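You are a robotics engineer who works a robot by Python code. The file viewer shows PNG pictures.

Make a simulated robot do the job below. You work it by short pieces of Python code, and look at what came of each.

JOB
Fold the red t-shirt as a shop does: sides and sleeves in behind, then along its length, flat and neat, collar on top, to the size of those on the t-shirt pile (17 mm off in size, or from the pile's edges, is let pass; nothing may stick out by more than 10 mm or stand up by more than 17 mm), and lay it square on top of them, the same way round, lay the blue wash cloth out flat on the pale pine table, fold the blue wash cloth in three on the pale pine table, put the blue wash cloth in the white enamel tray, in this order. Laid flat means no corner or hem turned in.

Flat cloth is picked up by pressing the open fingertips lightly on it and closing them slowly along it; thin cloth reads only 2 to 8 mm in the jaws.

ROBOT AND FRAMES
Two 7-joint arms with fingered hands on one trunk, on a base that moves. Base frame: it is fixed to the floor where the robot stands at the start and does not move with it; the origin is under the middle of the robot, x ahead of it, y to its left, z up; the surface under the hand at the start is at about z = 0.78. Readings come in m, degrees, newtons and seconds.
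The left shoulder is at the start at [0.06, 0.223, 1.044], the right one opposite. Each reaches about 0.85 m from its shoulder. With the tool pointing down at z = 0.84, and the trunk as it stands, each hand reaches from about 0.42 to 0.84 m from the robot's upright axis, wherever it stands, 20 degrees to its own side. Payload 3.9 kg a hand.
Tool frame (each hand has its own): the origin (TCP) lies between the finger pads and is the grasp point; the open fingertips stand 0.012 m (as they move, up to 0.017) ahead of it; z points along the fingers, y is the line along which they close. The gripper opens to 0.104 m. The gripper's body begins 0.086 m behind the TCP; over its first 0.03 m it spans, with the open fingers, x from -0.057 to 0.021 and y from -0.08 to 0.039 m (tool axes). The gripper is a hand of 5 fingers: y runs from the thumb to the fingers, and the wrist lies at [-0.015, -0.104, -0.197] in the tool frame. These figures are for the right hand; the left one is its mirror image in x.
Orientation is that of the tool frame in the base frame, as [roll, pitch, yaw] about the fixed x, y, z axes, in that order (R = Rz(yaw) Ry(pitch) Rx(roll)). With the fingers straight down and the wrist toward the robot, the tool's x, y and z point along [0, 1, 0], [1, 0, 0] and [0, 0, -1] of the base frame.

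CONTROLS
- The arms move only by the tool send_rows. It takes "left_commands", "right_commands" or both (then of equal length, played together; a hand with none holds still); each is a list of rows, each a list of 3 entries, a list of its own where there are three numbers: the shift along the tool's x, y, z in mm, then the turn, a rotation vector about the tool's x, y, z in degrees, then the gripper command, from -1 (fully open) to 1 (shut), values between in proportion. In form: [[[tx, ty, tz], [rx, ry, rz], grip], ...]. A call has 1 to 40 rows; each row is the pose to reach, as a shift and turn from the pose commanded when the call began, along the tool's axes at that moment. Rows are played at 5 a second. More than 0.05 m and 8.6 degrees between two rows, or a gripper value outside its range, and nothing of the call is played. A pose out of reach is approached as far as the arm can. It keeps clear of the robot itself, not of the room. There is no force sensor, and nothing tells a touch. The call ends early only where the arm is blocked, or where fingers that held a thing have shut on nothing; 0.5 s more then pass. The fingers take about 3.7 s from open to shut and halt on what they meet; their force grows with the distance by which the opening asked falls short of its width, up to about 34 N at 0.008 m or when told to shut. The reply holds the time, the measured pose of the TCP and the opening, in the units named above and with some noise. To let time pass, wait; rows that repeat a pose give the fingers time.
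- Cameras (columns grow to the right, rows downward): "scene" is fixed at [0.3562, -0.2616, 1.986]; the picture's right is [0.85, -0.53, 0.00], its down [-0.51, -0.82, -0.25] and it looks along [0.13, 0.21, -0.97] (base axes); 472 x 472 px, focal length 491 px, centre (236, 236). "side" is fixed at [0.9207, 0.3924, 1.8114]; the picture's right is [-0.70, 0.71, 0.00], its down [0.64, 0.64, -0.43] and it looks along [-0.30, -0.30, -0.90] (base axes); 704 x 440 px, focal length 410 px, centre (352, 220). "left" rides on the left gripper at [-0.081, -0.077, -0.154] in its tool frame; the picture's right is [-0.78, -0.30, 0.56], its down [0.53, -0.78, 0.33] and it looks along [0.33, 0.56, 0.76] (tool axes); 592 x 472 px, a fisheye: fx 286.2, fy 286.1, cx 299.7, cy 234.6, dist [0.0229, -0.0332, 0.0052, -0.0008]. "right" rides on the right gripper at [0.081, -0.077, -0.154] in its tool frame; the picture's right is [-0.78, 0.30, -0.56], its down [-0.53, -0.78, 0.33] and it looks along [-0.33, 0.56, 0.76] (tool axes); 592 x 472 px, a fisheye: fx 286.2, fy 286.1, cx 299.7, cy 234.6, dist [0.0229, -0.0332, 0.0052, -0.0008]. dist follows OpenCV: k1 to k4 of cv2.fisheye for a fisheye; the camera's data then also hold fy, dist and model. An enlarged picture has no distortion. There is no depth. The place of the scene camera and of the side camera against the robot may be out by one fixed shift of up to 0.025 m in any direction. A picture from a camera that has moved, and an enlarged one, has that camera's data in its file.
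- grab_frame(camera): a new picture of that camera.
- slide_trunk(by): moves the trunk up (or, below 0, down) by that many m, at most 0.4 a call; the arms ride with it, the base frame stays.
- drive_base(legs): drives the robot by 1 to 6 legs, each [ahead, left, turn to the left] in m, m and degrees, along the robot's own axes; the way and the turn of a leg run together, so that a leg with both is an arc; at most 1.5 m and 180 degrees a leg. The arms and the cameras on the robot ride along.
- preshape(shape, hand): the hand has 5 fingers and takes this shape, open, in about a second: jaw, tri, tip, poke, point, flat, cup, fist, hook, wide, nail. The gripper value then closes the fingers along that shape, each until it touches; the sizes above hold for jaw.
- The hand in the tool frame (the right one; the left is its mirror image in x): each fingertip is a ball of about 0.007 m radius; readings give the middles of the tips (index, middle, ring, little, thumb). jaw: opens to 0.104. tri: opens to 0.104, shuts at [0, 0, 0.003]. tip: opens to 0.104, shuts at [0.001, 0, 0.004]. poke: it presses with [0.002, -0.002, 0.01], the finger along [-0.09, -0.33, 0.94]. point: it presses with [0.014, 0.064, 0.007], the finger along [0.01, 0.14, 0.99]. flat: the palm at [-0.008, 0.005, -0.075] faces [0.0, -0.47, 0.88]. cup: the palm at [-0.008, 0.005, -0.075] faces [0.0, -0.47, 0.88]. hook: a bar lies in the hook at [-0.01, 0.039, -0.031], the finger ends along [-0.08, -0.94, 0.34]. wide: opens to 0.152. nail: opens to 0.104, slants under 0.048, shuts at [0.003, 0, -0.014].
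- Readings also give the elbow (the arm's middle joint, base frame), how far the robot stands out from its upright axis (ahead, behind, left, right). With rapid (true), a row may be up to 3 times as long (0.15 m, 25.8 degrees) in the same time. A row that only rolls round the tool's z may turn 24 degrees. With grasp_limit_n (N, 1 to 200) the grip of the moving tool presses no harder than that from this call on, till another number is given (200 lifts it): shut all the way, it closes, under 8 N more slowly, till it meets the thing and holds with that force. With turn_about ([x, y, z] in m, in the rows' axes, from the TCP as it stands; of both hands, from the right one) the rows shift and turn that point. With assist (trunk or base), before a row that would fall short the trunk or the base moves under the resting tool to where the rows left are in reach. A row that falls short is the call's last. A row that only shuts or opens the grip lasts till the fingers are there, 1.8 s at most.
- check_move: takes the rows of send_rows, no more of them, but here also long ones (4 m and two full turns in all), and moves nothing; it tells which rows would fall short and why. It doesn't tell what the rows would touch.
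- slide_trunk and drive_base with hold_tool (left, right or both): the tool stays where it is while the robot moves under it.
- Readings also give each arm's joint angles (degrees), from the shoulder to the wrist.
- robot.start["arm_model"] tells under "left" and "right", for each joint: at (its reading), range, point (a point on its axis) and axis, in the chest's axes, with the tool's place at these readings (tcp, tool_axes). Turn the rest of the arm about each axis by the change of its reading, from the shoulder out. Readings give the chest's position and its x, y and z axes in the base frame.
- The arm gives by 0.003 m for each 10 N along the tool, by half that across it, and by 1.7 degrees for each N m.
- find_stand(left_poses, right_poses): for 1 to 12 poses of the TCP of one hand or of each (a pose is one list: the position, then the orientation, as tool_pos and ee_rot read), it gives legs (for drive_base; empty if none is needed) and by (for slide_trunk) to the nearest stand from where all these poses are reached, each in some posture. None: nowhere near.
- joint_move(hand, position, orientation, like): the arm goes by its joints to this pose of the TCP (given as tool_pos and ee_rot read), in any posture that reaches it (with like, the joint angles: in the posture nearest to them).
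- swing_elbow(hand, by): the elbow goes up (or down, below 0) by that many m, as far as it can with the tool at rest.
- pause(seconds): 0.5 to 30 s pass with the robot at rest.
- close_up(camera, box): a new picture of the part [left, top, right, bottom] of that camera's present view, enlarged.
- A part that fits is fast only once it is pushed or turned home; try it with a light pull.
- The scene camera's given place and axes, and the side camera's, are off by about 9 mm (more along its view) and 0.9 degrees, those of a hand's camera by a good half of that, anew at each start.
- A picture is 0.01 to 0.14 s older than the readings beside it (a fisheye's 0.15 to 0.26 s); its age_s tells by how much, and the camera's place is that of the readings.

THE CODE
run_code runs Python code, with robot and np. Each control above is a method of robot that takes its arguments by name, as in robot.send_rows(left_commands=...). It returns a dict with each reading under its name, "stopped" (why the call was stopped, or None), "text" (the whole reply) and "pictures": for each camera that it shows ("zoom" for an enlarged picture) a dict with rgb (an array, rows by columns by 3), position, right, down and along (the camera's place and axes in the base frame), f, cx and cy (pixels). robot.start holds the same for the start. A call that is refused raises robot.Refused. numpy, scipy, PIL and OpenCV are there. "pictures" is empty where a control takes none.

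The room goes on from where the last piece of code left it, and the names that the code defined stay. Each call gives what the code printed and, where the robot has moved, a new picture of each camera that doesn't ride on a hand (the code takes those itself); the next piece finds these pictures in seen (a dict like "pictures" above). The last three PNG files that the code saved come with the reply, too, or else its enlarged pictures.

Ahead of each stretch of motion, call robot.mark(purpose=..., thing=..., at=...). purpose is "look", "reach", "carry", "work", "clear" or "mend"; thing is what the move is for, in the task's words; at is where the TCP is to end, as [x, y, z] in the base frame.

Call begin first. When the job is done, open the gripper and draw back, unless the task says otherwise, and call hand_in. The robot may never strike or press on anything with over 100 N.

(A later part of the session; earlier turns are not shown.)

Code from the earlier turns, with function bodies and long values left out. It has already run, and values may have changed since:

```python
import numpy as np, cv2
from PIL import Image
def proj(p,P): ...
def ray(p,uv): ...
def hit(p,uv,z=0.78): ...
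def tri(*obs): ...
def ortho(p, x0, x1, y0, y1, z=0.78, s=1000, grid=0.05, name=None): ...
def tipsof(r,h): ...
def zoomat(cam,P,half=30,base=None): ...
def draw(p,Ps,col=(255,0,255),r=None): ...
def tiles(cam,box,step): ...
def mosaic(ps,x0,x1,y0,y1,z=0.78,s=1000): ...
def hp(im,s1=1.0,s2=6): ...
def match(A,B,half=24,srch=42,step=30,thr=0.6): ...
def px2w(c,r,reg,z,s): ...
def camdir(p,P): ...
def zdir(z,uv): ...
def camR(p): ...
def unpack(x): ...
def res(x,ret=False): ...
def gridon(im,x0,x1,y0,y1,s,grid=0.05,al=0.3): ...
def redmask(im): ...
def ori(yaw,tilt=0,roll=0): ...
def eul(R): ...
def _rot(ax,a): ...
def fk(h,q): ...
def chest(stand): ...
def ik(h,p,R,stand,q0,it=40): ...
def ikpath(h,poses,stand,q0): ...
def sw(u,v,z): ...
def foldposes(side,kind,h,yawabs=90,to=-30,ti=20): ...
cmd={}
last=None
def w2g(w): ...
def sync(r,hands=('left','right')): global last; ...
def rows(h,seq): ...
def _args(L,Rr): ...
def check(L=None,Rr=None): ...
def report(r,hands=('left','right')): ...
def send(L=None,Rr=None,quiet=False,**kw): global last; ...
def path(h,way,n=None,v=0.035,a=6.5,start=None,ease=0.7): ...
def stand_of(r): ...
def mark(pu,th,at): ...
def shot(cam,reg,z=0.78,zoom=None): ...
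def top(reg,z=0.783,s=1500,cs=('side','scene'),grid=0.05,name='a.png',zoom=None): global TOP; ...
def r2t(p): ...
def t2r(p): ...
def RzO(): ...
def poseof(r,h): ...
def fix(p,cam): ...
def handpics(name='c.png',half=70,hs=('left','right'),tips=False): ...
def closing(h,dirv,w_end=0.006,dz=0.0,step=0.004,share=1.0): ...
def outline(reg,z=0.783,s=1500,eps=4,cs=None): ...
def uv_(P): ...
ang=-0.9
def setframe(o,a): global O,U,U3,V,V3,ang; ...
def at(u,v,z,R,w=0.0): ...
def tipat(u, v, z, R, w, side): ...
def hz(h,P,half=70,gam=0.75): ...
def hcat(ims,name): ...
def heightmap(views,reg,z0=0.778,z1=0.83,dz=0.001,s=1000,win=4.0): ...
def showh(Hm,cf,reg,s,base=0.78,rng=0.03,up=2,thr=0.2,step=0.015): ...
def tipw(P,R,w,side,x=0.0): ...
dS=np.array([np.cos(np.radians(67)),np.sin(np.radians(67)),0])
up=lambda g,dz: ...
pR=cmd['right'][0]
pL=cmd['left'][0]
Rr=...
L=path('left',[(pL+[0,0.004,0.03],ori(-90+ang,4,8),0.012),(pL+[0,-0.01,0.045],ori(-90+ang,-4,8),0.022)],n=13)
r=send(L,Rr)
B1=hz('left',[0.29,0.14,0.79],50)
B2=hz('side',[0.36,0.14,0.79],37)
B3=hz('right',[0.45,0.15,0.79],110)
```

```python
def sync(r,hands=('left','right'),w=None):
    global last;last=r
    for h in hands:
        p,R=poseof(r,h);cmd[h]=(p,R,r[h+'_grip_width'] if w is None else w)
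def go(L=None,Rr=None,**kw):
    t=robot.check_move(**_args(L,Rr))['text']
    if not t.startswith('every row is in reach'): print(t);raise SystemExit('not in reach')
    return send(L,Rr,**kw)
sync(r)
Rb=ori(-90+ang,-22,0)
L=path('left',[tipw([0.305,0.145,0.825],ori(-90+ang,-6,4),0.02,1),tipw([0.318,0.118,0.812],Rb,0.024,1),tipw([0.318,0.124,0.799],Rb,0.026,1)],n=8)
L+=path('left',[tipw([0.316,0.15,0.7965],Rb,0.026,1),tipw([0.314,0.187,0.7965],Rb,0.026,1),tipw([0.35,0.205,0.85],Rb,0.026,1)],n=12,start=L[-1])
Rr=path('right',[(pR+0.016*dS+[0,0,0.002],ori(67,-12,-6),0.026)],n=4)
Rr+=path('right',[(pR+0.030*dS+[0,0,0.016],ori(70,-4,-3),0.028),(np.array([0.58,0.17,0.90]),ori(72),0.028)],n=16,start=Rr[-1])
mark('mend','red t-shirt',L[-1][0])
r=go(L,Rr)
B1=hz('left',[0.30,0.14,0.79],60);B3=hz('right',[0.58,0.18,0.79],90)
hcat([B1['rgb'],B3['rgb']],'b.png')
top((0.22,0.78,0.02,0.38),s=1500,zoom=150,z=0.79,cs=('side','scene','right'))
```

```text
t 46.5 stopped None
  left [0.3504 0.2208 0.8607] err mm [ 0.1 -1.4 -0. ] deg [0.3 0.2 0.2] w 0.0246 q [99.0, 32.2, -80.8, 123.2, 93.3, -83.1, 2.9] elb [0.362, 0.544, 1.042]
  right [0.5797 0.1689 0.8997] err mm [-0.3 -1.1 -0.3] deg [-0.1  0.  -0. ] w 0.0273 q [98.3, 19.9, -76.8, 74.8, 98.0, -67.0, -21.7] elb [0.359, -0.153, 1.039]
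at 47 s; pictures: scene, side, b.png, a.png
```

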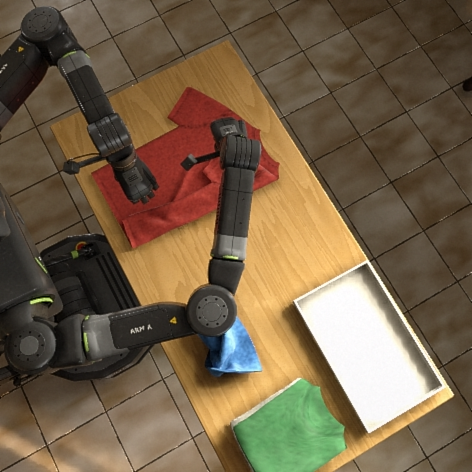

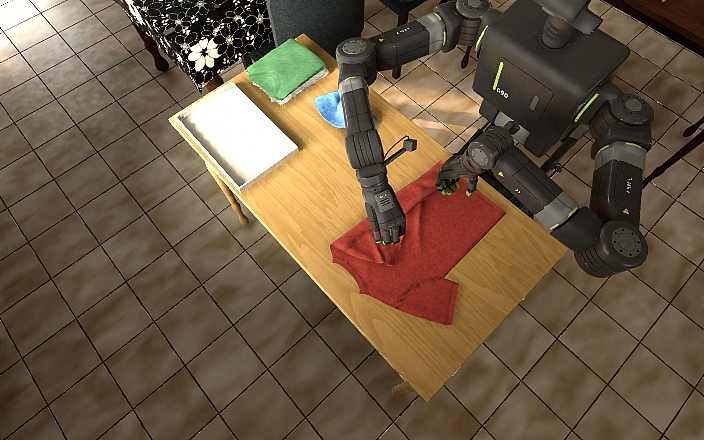

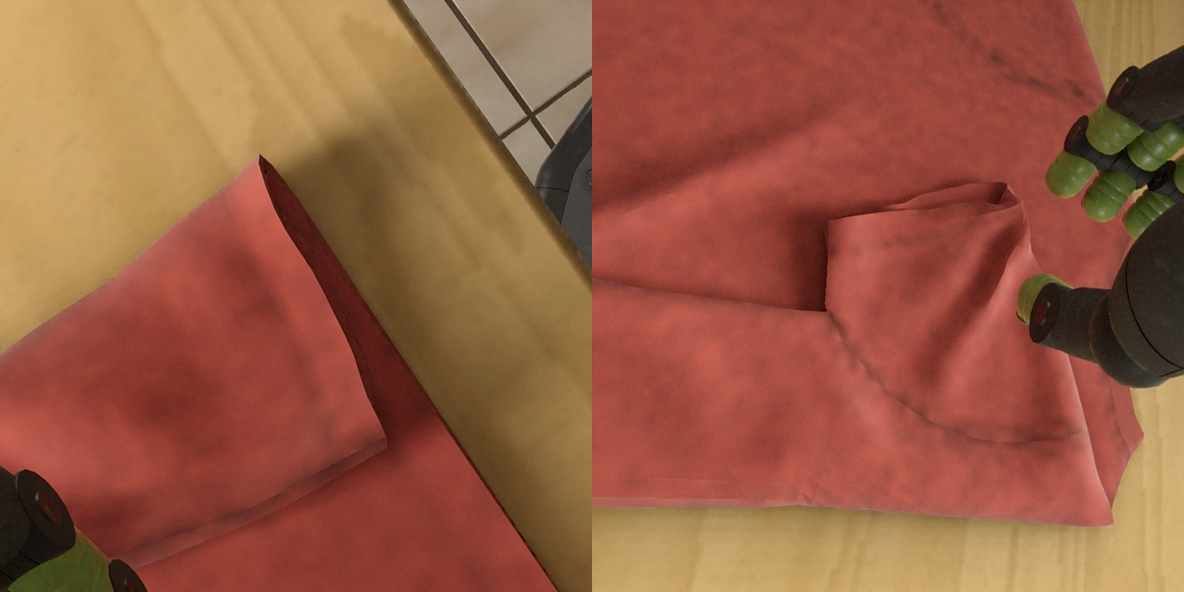

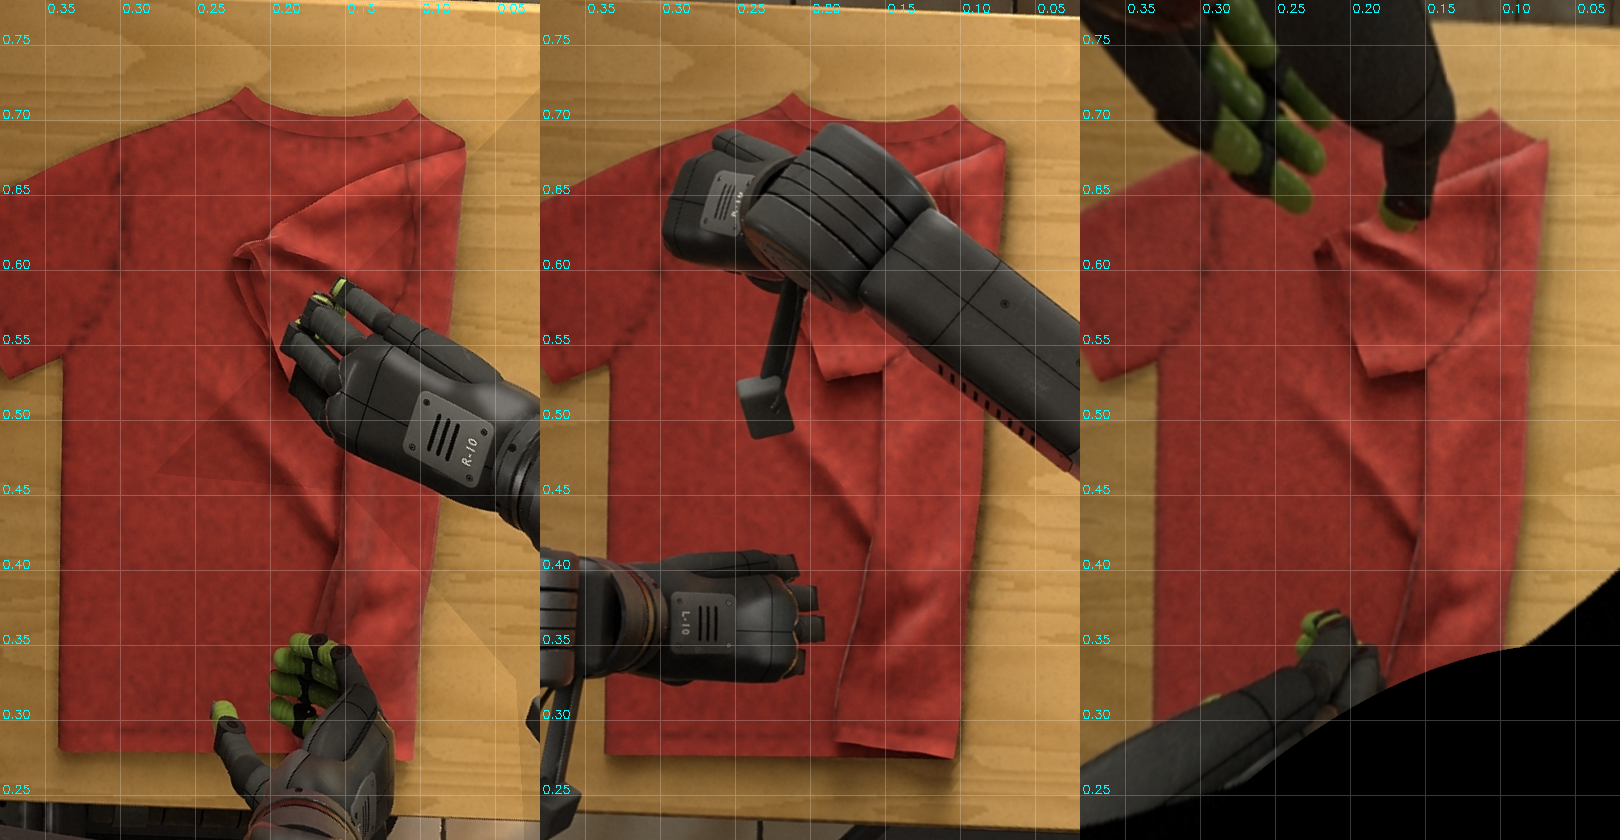

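```python
reg=(0.22,0.78,0.02,0.48)
TOP={c:shot(c,reg,0.783,130) for c in('side','scene')}
P=outline(reg,z=0.785);print(P.round(4))
```

```text
[[0.6283 0.4183]
 [0.615  0.4257]
 [0.5277 0.3763]
 [0.5257 0.369 ]
 [0.5377 0.3377]
 [0.2783 0.3403]
 [0.275  0.331 ]
 [0.2743 0.1857]
 [0.275  0.1497]
 [0.2803 0.1503]
 [0.2703 0.1043]
 [0.3717 0.0977]
 [0.4397 0.0863]
 [0.5063 0.0863]
 [0.5157 0.083 ]
 [0.519  0.089 ]
 [0.5123 0.0903]
 [0.5243 0.0943]
 [0.5183 0.0983]
 [0.5277 0.0983]
 [0.5317 0.1037]
 [0.5243 0.1063]
 [0.5337 0.1063]
 [0.5363 0.1103]
 [0.5303 0.1143]
 [0.5397 0.115 ]
 [0.5697 0.1457]
 [0.567  0.1497]
 [0.575  0.1603]
 [0.5723 0.1697]
 [0.5757 0.175 ]
 [0.585  0.169 ]
 [0.5823 0.1597]
 [0.5957 0.151 ]
 [0.5697 0.1163]
 [0.5697 0.109 ]
 [0.555  0.081 ]
 [0.6683 0.0683]
 [0.6863 0.0703]
 [0.7017 0.097 ]
 [0.7123 0.107 ]
 [0.703  0.127 ]
 [0.701  0.1637]
 [0.709  0.1997]
 [0.7203 0.2163]
 [0.7077 0.2343]
 [0.675  0.3297]]
at 47 s; pictures: 280_zoom.png, 281_zoom.png, 282_zoom.png
```

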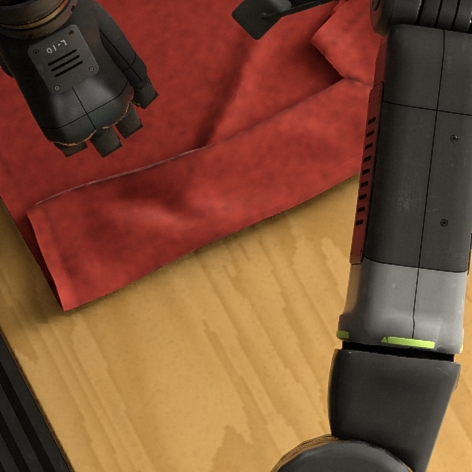

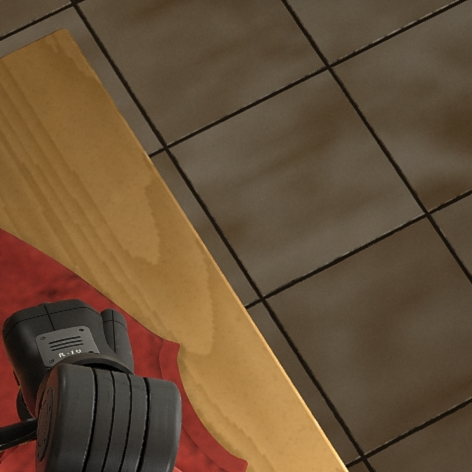

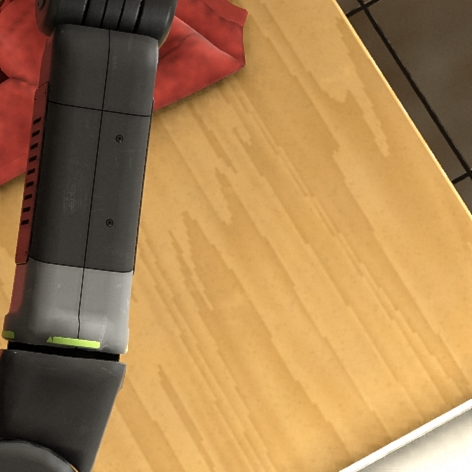

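```python
RLs=ori(-93);RRh=ori(90)
gL=tipw([0.614,0.418,0.788],RLs,0.022,-1);gR=tipw([0.297,0.3385,0.788],RRh,0.022,1)
L=path('left',[(np.array([0.45,0.36,0.88]),ori(-92,-8),0.022),up(gL,0.035),gL],n=20)
Rr=path('right',[(np.array([0.41,0.17,0.885]),ori(82),0.022),up(gR,0.035),gR],n=20)
# the last centimetre slowly
L=L[:-1]+[up(gL,0.002),gL];Rr=Rr[:-1]+[up(gR,0.002),gR]
mark('reach','red t-shirt',gL[0])
r=go(L,Rr)
handpics(half=55)
```

```text
t 51.2 stopped None
  left [0.6122 0.4008 0.7937] err mm [-0.9  0.8  2.2] deg [0.2 0.3 0.5] w 0.0218 q [86.4, 38.9, -71.5, 56.1, 111.4, -82.8, -76.4] elb [0.337, 0.578, 0.987]
  right [0.2959 0.3202 0.7933] err mm [-1.1 -0.3  1.8] deg [ 0.1 -0.4  0.1] w 0.0226 q [89.6, 6.9, -91.3, 114.9, 68.0, -56.6, 18.5] elb [0.37, -0.08, 0.985]
at 51 s; pictures: scene, side, c.png
```

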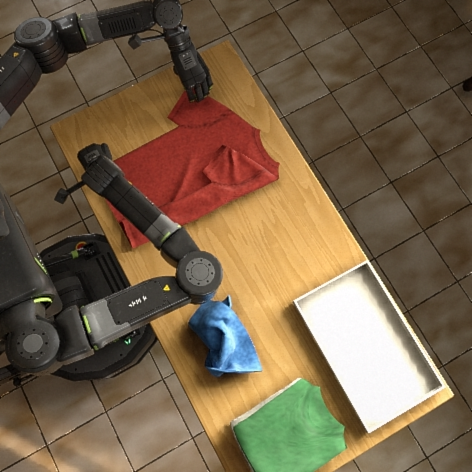

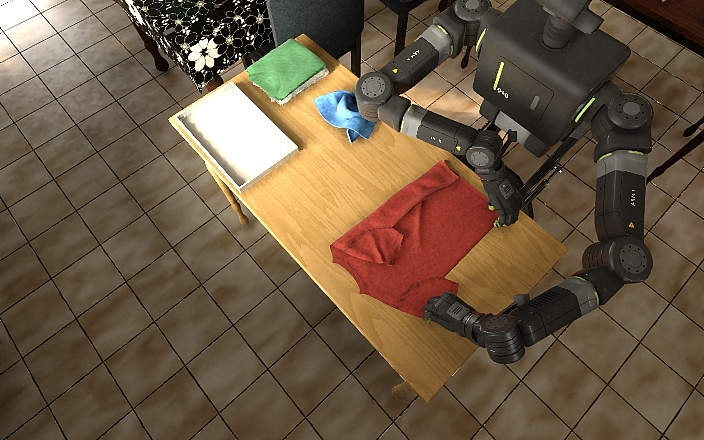

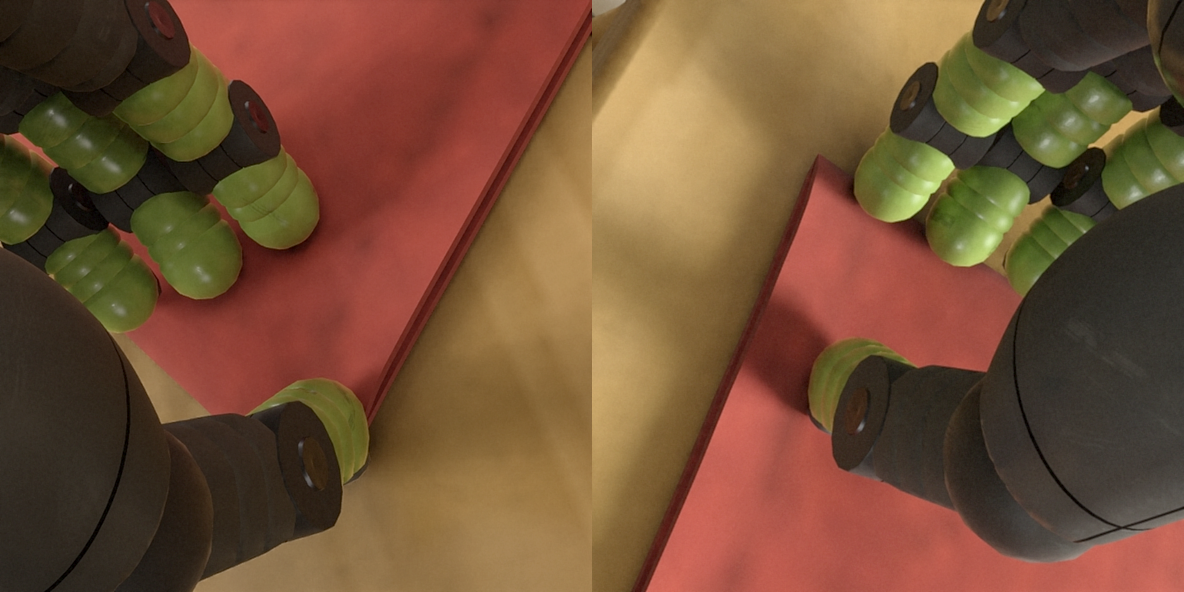

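```python
L=closing('left',[0,-1,0],w_end=0.002,step=0.0036,share=1.1)[1:];Rr=closing('right',[0,-1,0],w_end=0.002,step=0.0036,share=1.4)[1:]
r=go(L,Rr,grasp_limit_n=15)
for h in['left','right']:print(r[h+'_fingertips'])
handpics(half=55)
top((0.22,0.78,0.02,0.48),s=1400,zoom=150,z=0.786)
```

```text
t 53.3 stopped None
  left [0.6124 0.3895 0.7926] err mm [-0.7  0.5  1.1] deg [0.3 0.4 0.4] w 0.0051 q [86.3, 38.0, -71.5, 56.9, 110.8, -82.1, -75.0] elb [0.339, 0.574, 0.986]
  right [0.2965 0.3062 0.7924] err mm [-0.5 -0.3  0.9] deg [ 0.2 -0.4  0.1] w 0.0078 q [89.4, 9.6, -91.3, 117.2, 67.9, -56.3, 18.0] elb [0.368, -0.095, 0.983]
[[-0.0055, 0.0079, 0.0027], [0.0109, 0.0077, 0.0035], [0.0266, 0.005, -0.0001], [0.0433, 0.0065, -0.012], [0.0004, -0.0007, -0.0013]]
[[0.0064, 0.0109, 0.0037], [-0.0107, 0.0104, 0.003], [-0.0287, 0.0059, 0.0008], [-0.0431, 0.0082, -0.0119], [0.0014, -0.0028, 0.0008]]
at 53 s; pictures: scene, side, c.png, a.png
```

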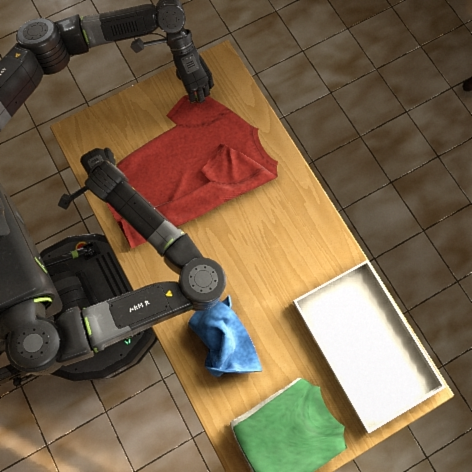

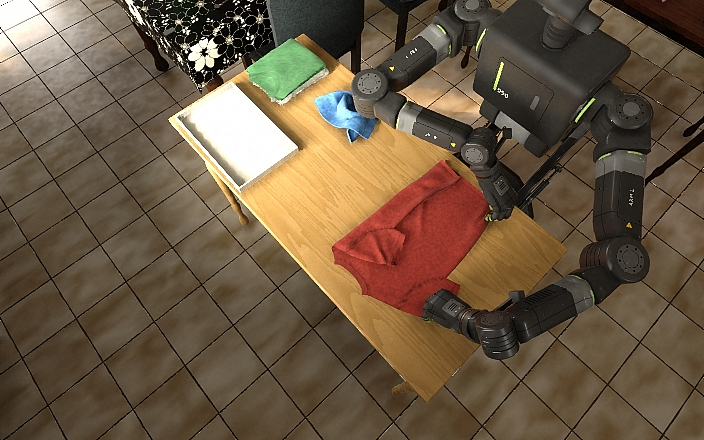

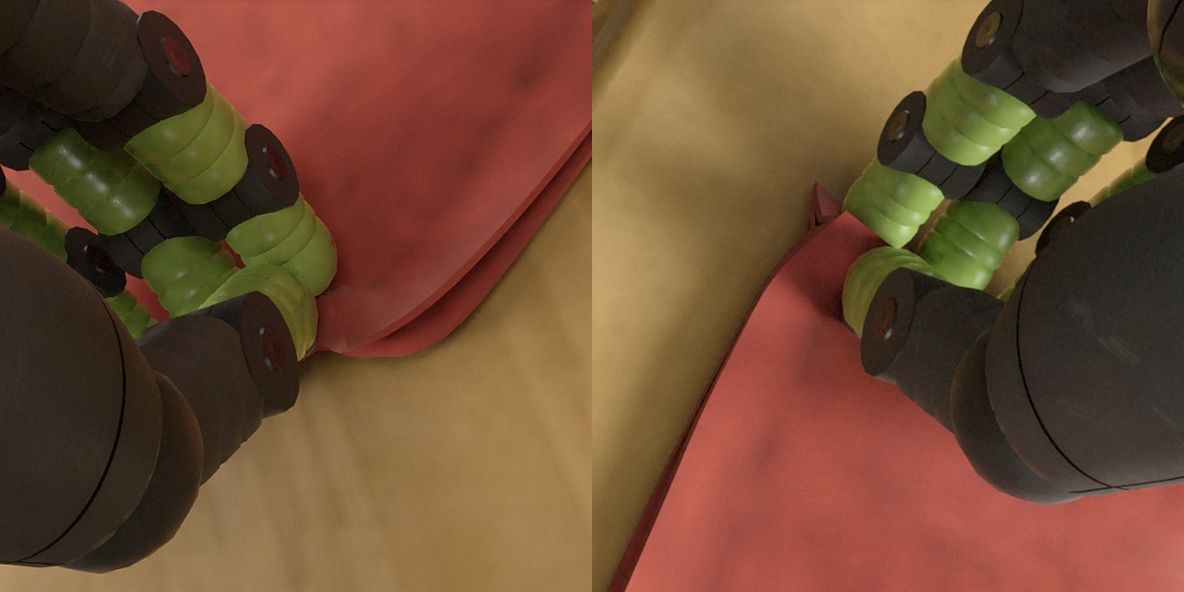

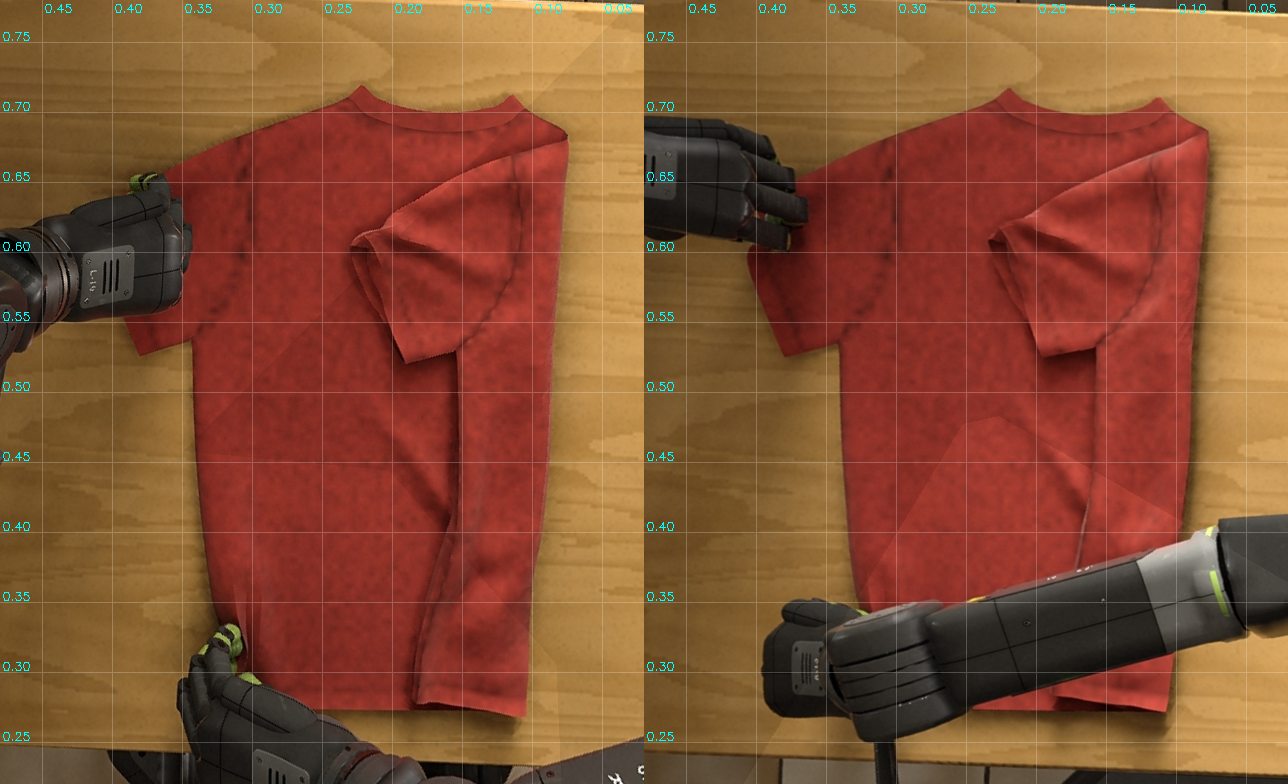

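```python
PO=np.array([0,0.004,0.002])
def atw(P,R,w=0.0): return (np.array(P,float)-R@PO,R,w)
L=path('left',[atw([0.612,0.362,0.848],ori(-93,-3)),atw([0.607,0.265,0.895],ori(-93,-14)),atw([0.602,0.182,0.866],ori(-93,-24)),atw([0.600,0.146,0.820],ori(-93,-28))],n=18)
Rr=path('right',[atw([0.296,0.303,0.813],ori(90,2)),atw([0.295,0.283,0.826],ori(89,10)),atw([0.294,0.264,0.820],ori(88,17)),atw([0.293,0.254,0.806],ori(88,22))],n=18)
mark('work','red t-shirt',L[-1][0])
r=go(L,Rr)
handpics(half=100)
top((0.22,0.78,0.02,0.38),s=1500,zoom=150,z=0.789)
```

```text
t 58.2 stopped None
  left [0.6008 0.1496 0.8232] err mm [ 0.7  1.  -0.4] deg [0.3 0.4 0.3] w 0.0023 q [98.6, -1.4, -85.4, 43.2, 92.1, -86.1, -45.9] elb [0.393, 0.357, 1.039]
  right [0.2921 0.249  0.8058] err mm [-0.7 -0.5 -0.6] deg [ 0.  -0.   0.2] w 0.0027 q [77.5, 33.5, -88.5, 131.4, 59.3, -35.6, 10.7] elb [0.304, -0.222, 0.937]
at 58 s; pictures: scene, side, c.png, a.png
```

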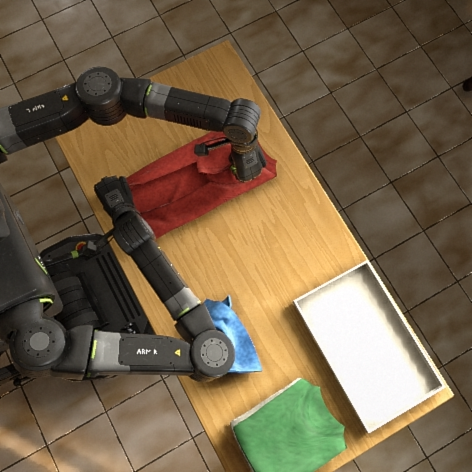

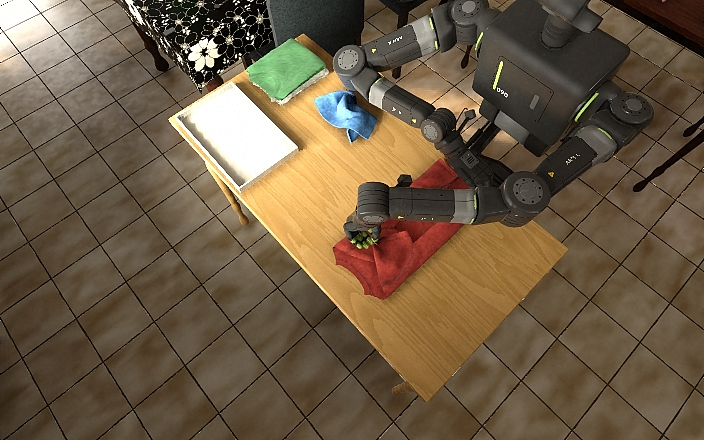

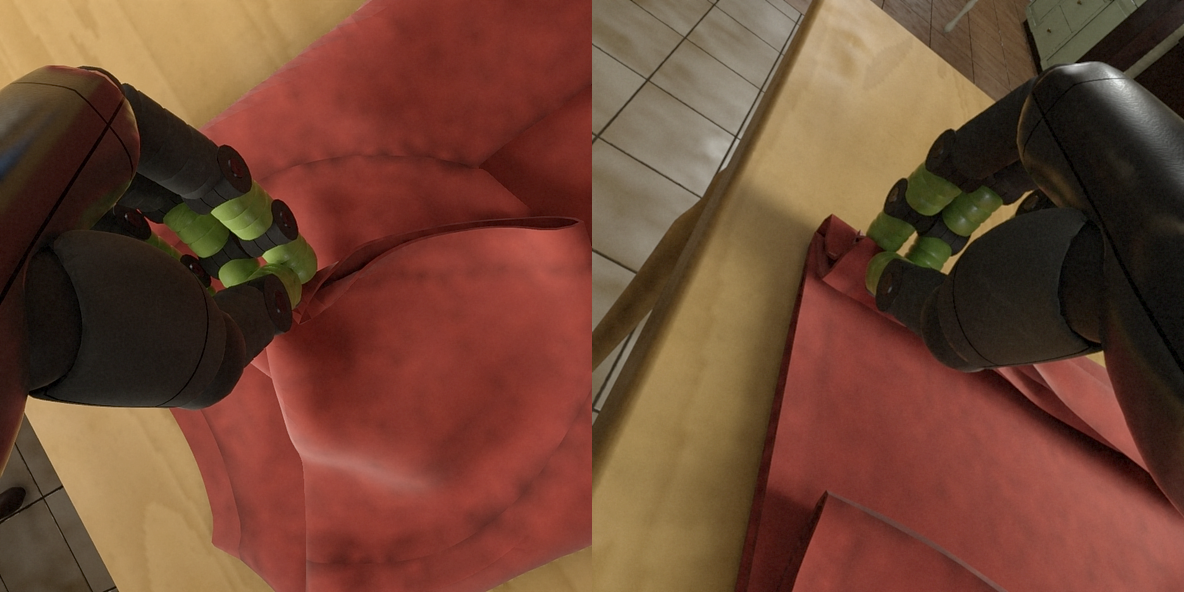

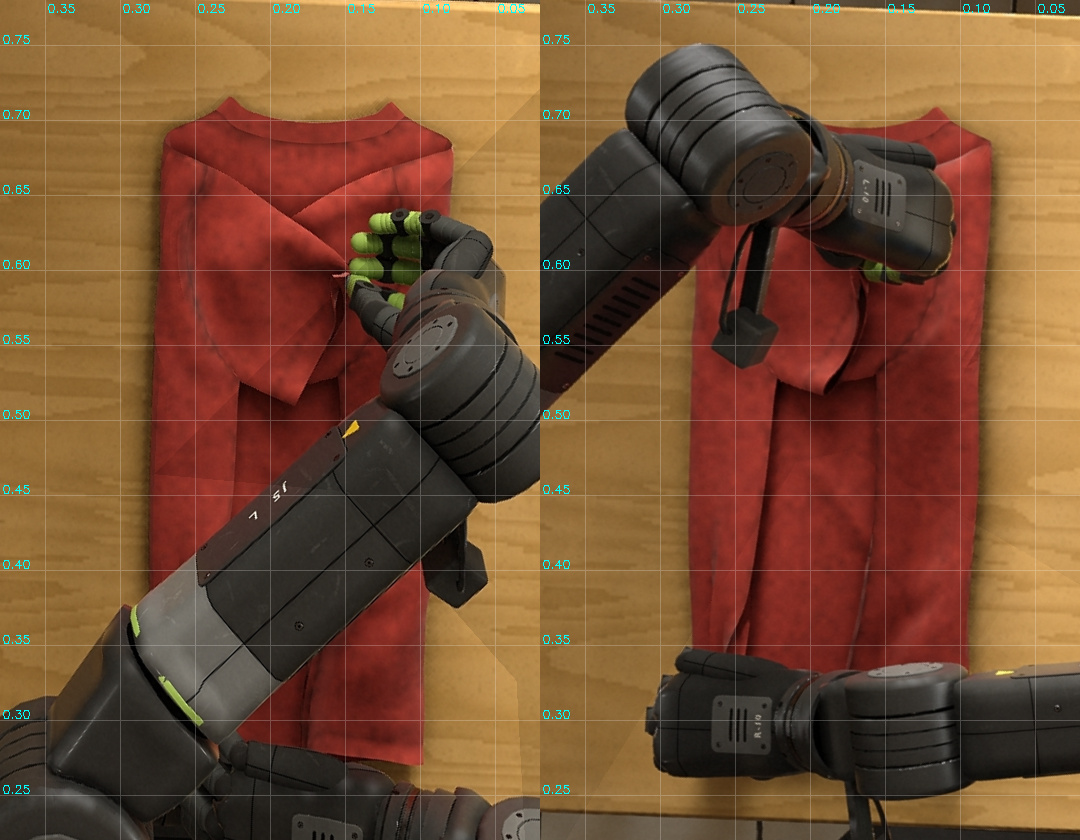

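```python
L=path('left',[atw([0.599,0.121,0.815],ori(-93,-28))],n=6)
Rr=path('right',[atw([0.291,0.243,0.804],ori(88,22))],n=6)
mark('work','red t-shirt',L[-1][0])
r=go(L,Rr)
handpics(half=70)
top((0.22,0.78,0.02,0.38),s=1500,zoom=150,z=0.789,grid=0.02)
```

```text
t 60.4 stopped None
  left [0.5999 0.1239 0.8177] err mm [ 0.8  0.3 -0.9] deg [0.3 0.4 0.3] w 0.0023 q [98.1, -6.7, -85.1, 36.6, 91.4, -85.7, -47.2] elb [0.388, 0.327, 1.037]
  right [0.2901 0.2379 0.803 ] err mm [-0.7 -0.6 -1.4] deg [ 0.  -0.   0.2] w 0.0027 q [77.3, 35.8, -89.1, 132.5, 60.0, -34.7, 9.2] elb [0.297, -0.233, 0.939]
at 60 s; pictures: scene, side, c.png, a.png
```

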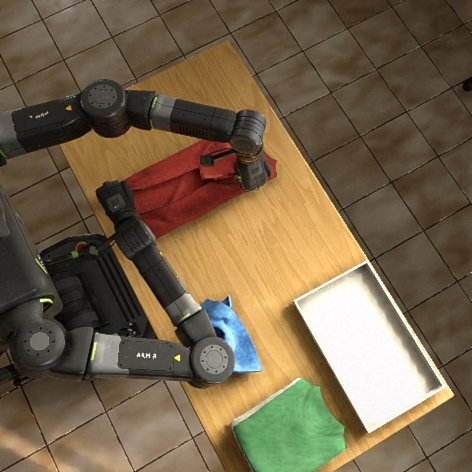

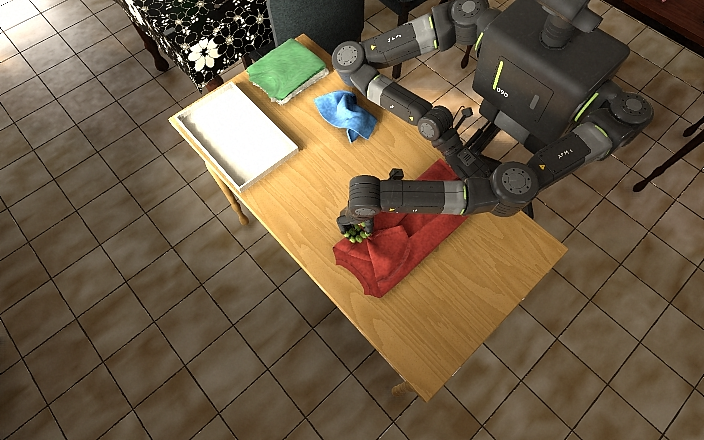

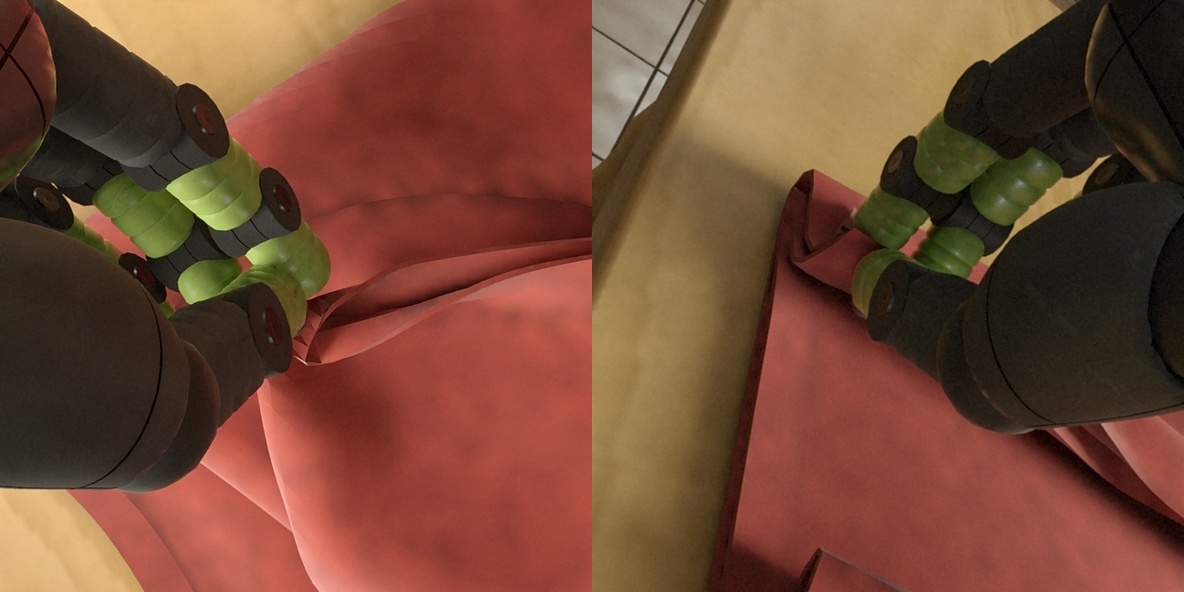

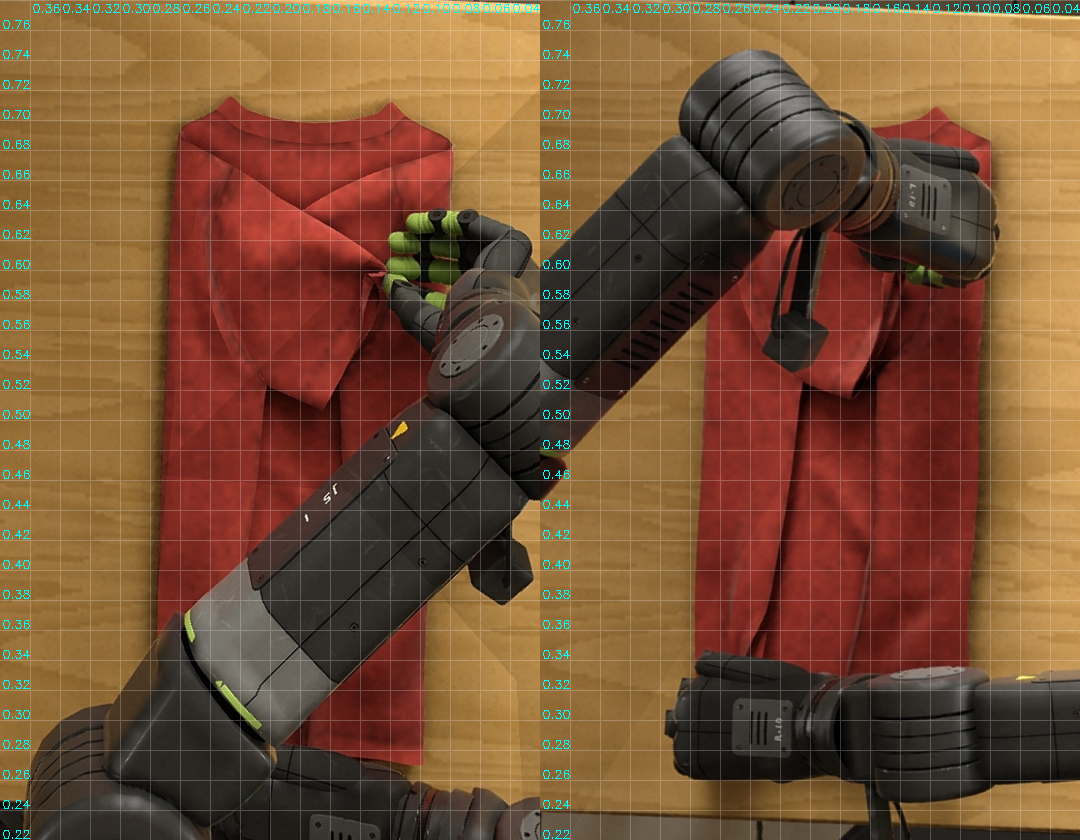

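```python
L=path('left',[tipw([0.599,0.120,0.813],ori(-93,-14),0.022,-1)],n=5)
L+=path('left',[tipw([0.597,0.106,0.816],ori(-92,-5),0.026,-1),(np.array([0.59,0.10,0.86]),ori(-90),0.026),(np.array([0.55,0.20,0.91]),ori(-75),0.026)],n=12,start=L[-1])
Rr=path('right',[tipw([0.291,0.249,0.803],ori(88,6),0.022,1)],n=5)
Rr+=path('right',[tipw([0.293,0.243,0.815],ori(88,-3),0.026,1),tipw([0.303,0.255,0.828],ori(88,-14),0.026,1),tipw([0.312,0.268,0.820],ori(88,-22),0.026,1)],n=12,start=Rr[-1])
mark('clear','red t-shirt',L[-1][0])
r=go(L,Rr)
hcat([hz('right',[0.30,0.25,0.79],60)['rgb'],hz('left',[0.56,0.16,0.79],110)['rgb']],'b.png')
top((0.22,0.78,0.02,0.38),s=1500,zoom=150,z=0.79,grid=0.02)
```

```text
t 64.9 stopped None
  left [0.5505 0.2005 0.9094] err mm [ 0.5  0.5 -0.6] deg [ 0.1  0.2 -0. ] w 0.0269 q [97.6, 32.0, -74.7, 88.0, 98.4, -68.8, -17.9] elb [0.362, 0.544, 1.037]
  right [0.3103 0.2505 0.8301] err mm [-1.1 -0.3 -0.6] deg [ 0.1 -0.   0.1] w 0.0254 q [102.5, 5.1, -90.3, 111.7, 87.8, -74.5, 16.6] elb [0.376, -0.07, 1.058]
at 65 s; pictures: scene, side, b.png, a.png
```

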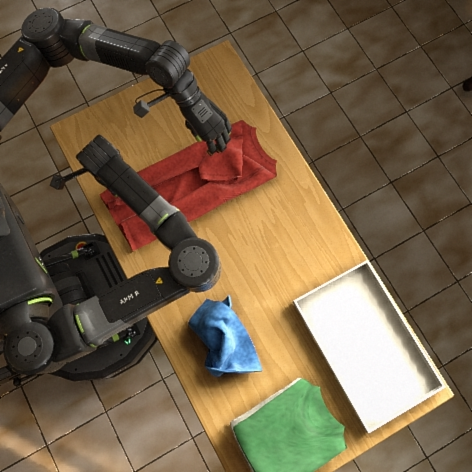

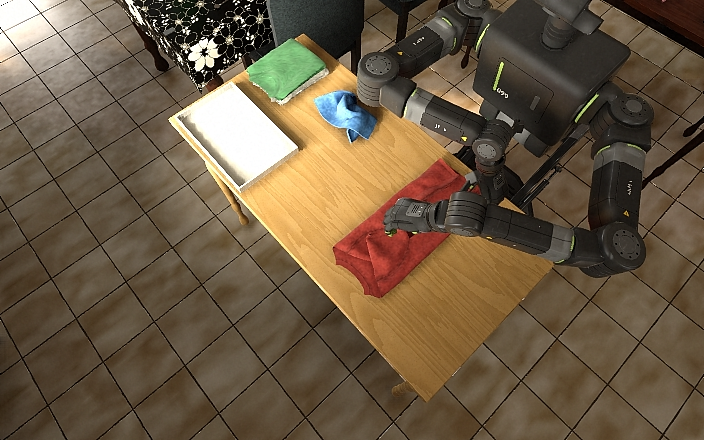

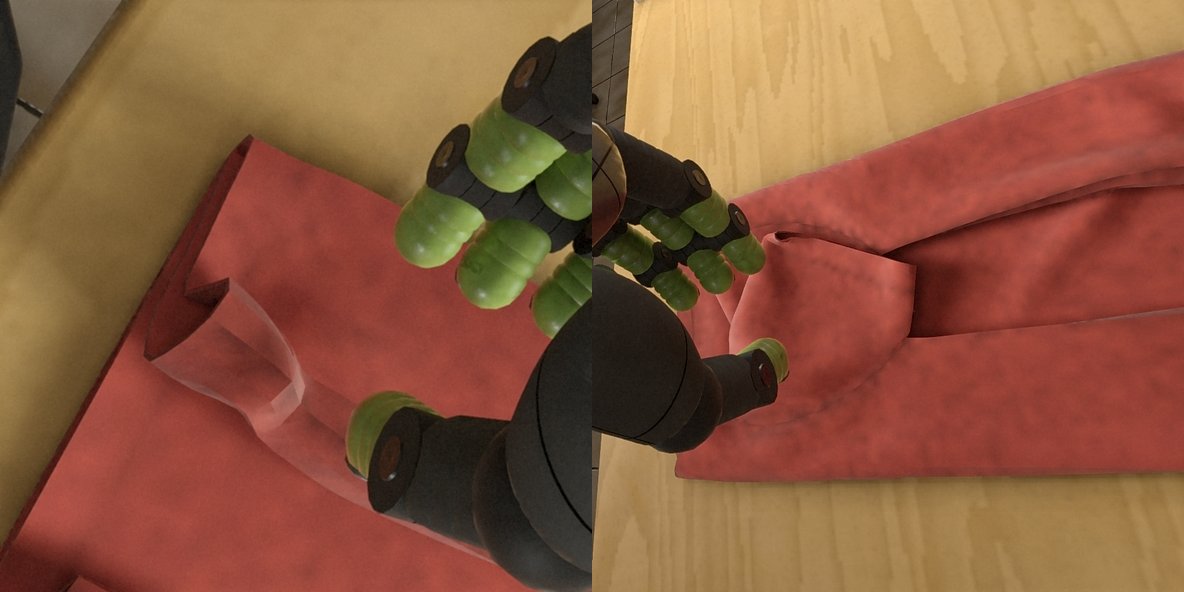

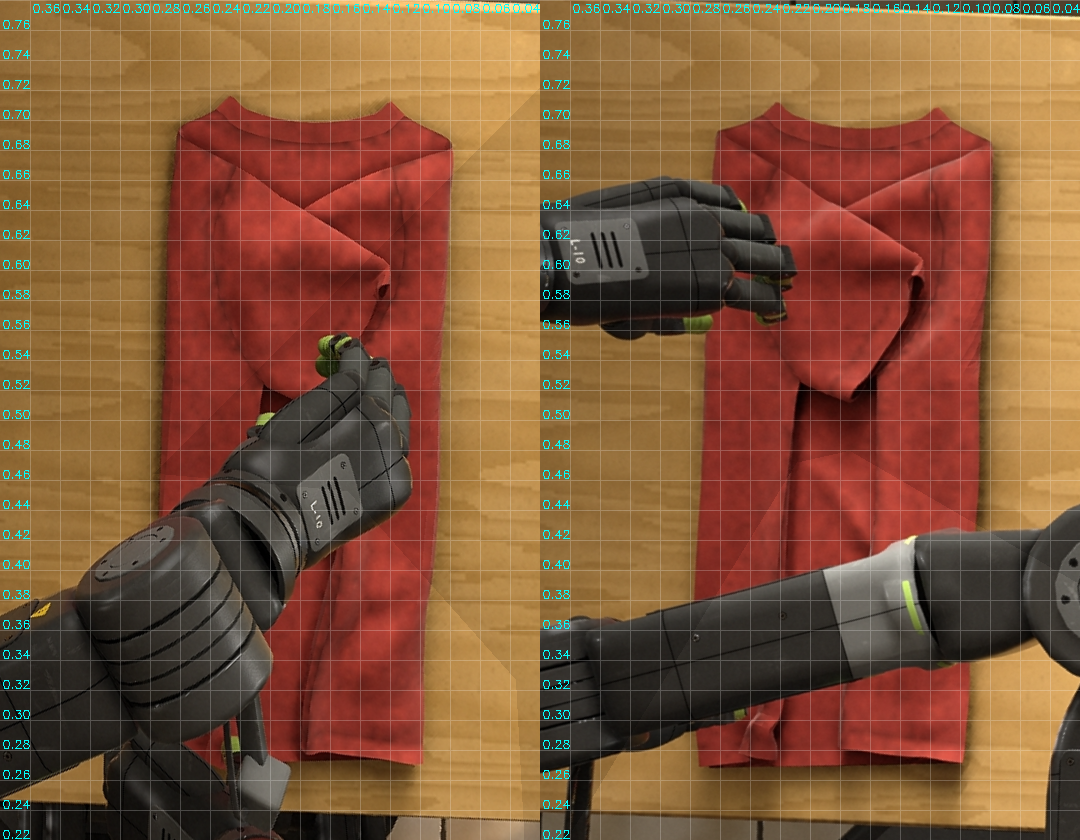

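```python
Rb=ori(88,-22)
Rr=path('right',[tipw([0.299,0.257,0.800],Rb,0.026,1),tipw([0.298,0.238,0.7965],Rb,0.026,1),tipw([0.297,0.203,0.7968],Rb,0.026,1),tipw([0.31,0.185,0.85],ori(80,-18),0.026,1)],n=16)
mark('work','red t-shirt',Rr[-1][0])
r=go(None,Rr)
hcat([hz('right',[0.29,0.2,0.79],90)['rgb'],hz('left',[0.45,0.18,0.79],130)['rgb']],'b.png')
top((0.22,0.78,0.02,0.38),s=1500,zoom=150,z=0.79,grid=0.02)
```

```text
t 68.4 stopped None
  right [0.3061 0.1664 0.8585] err mm [-0.8 -0.9 -1. ] deg [0.2 0.2 0.3] w 0.0254 q [105.0, 23.7, -87.0, 127.1, 89.5, -73.3, 21.7] elb [0.351, -0.173, 1.071]
at 68 s; pictures: scene, side, b.png, a.png
```

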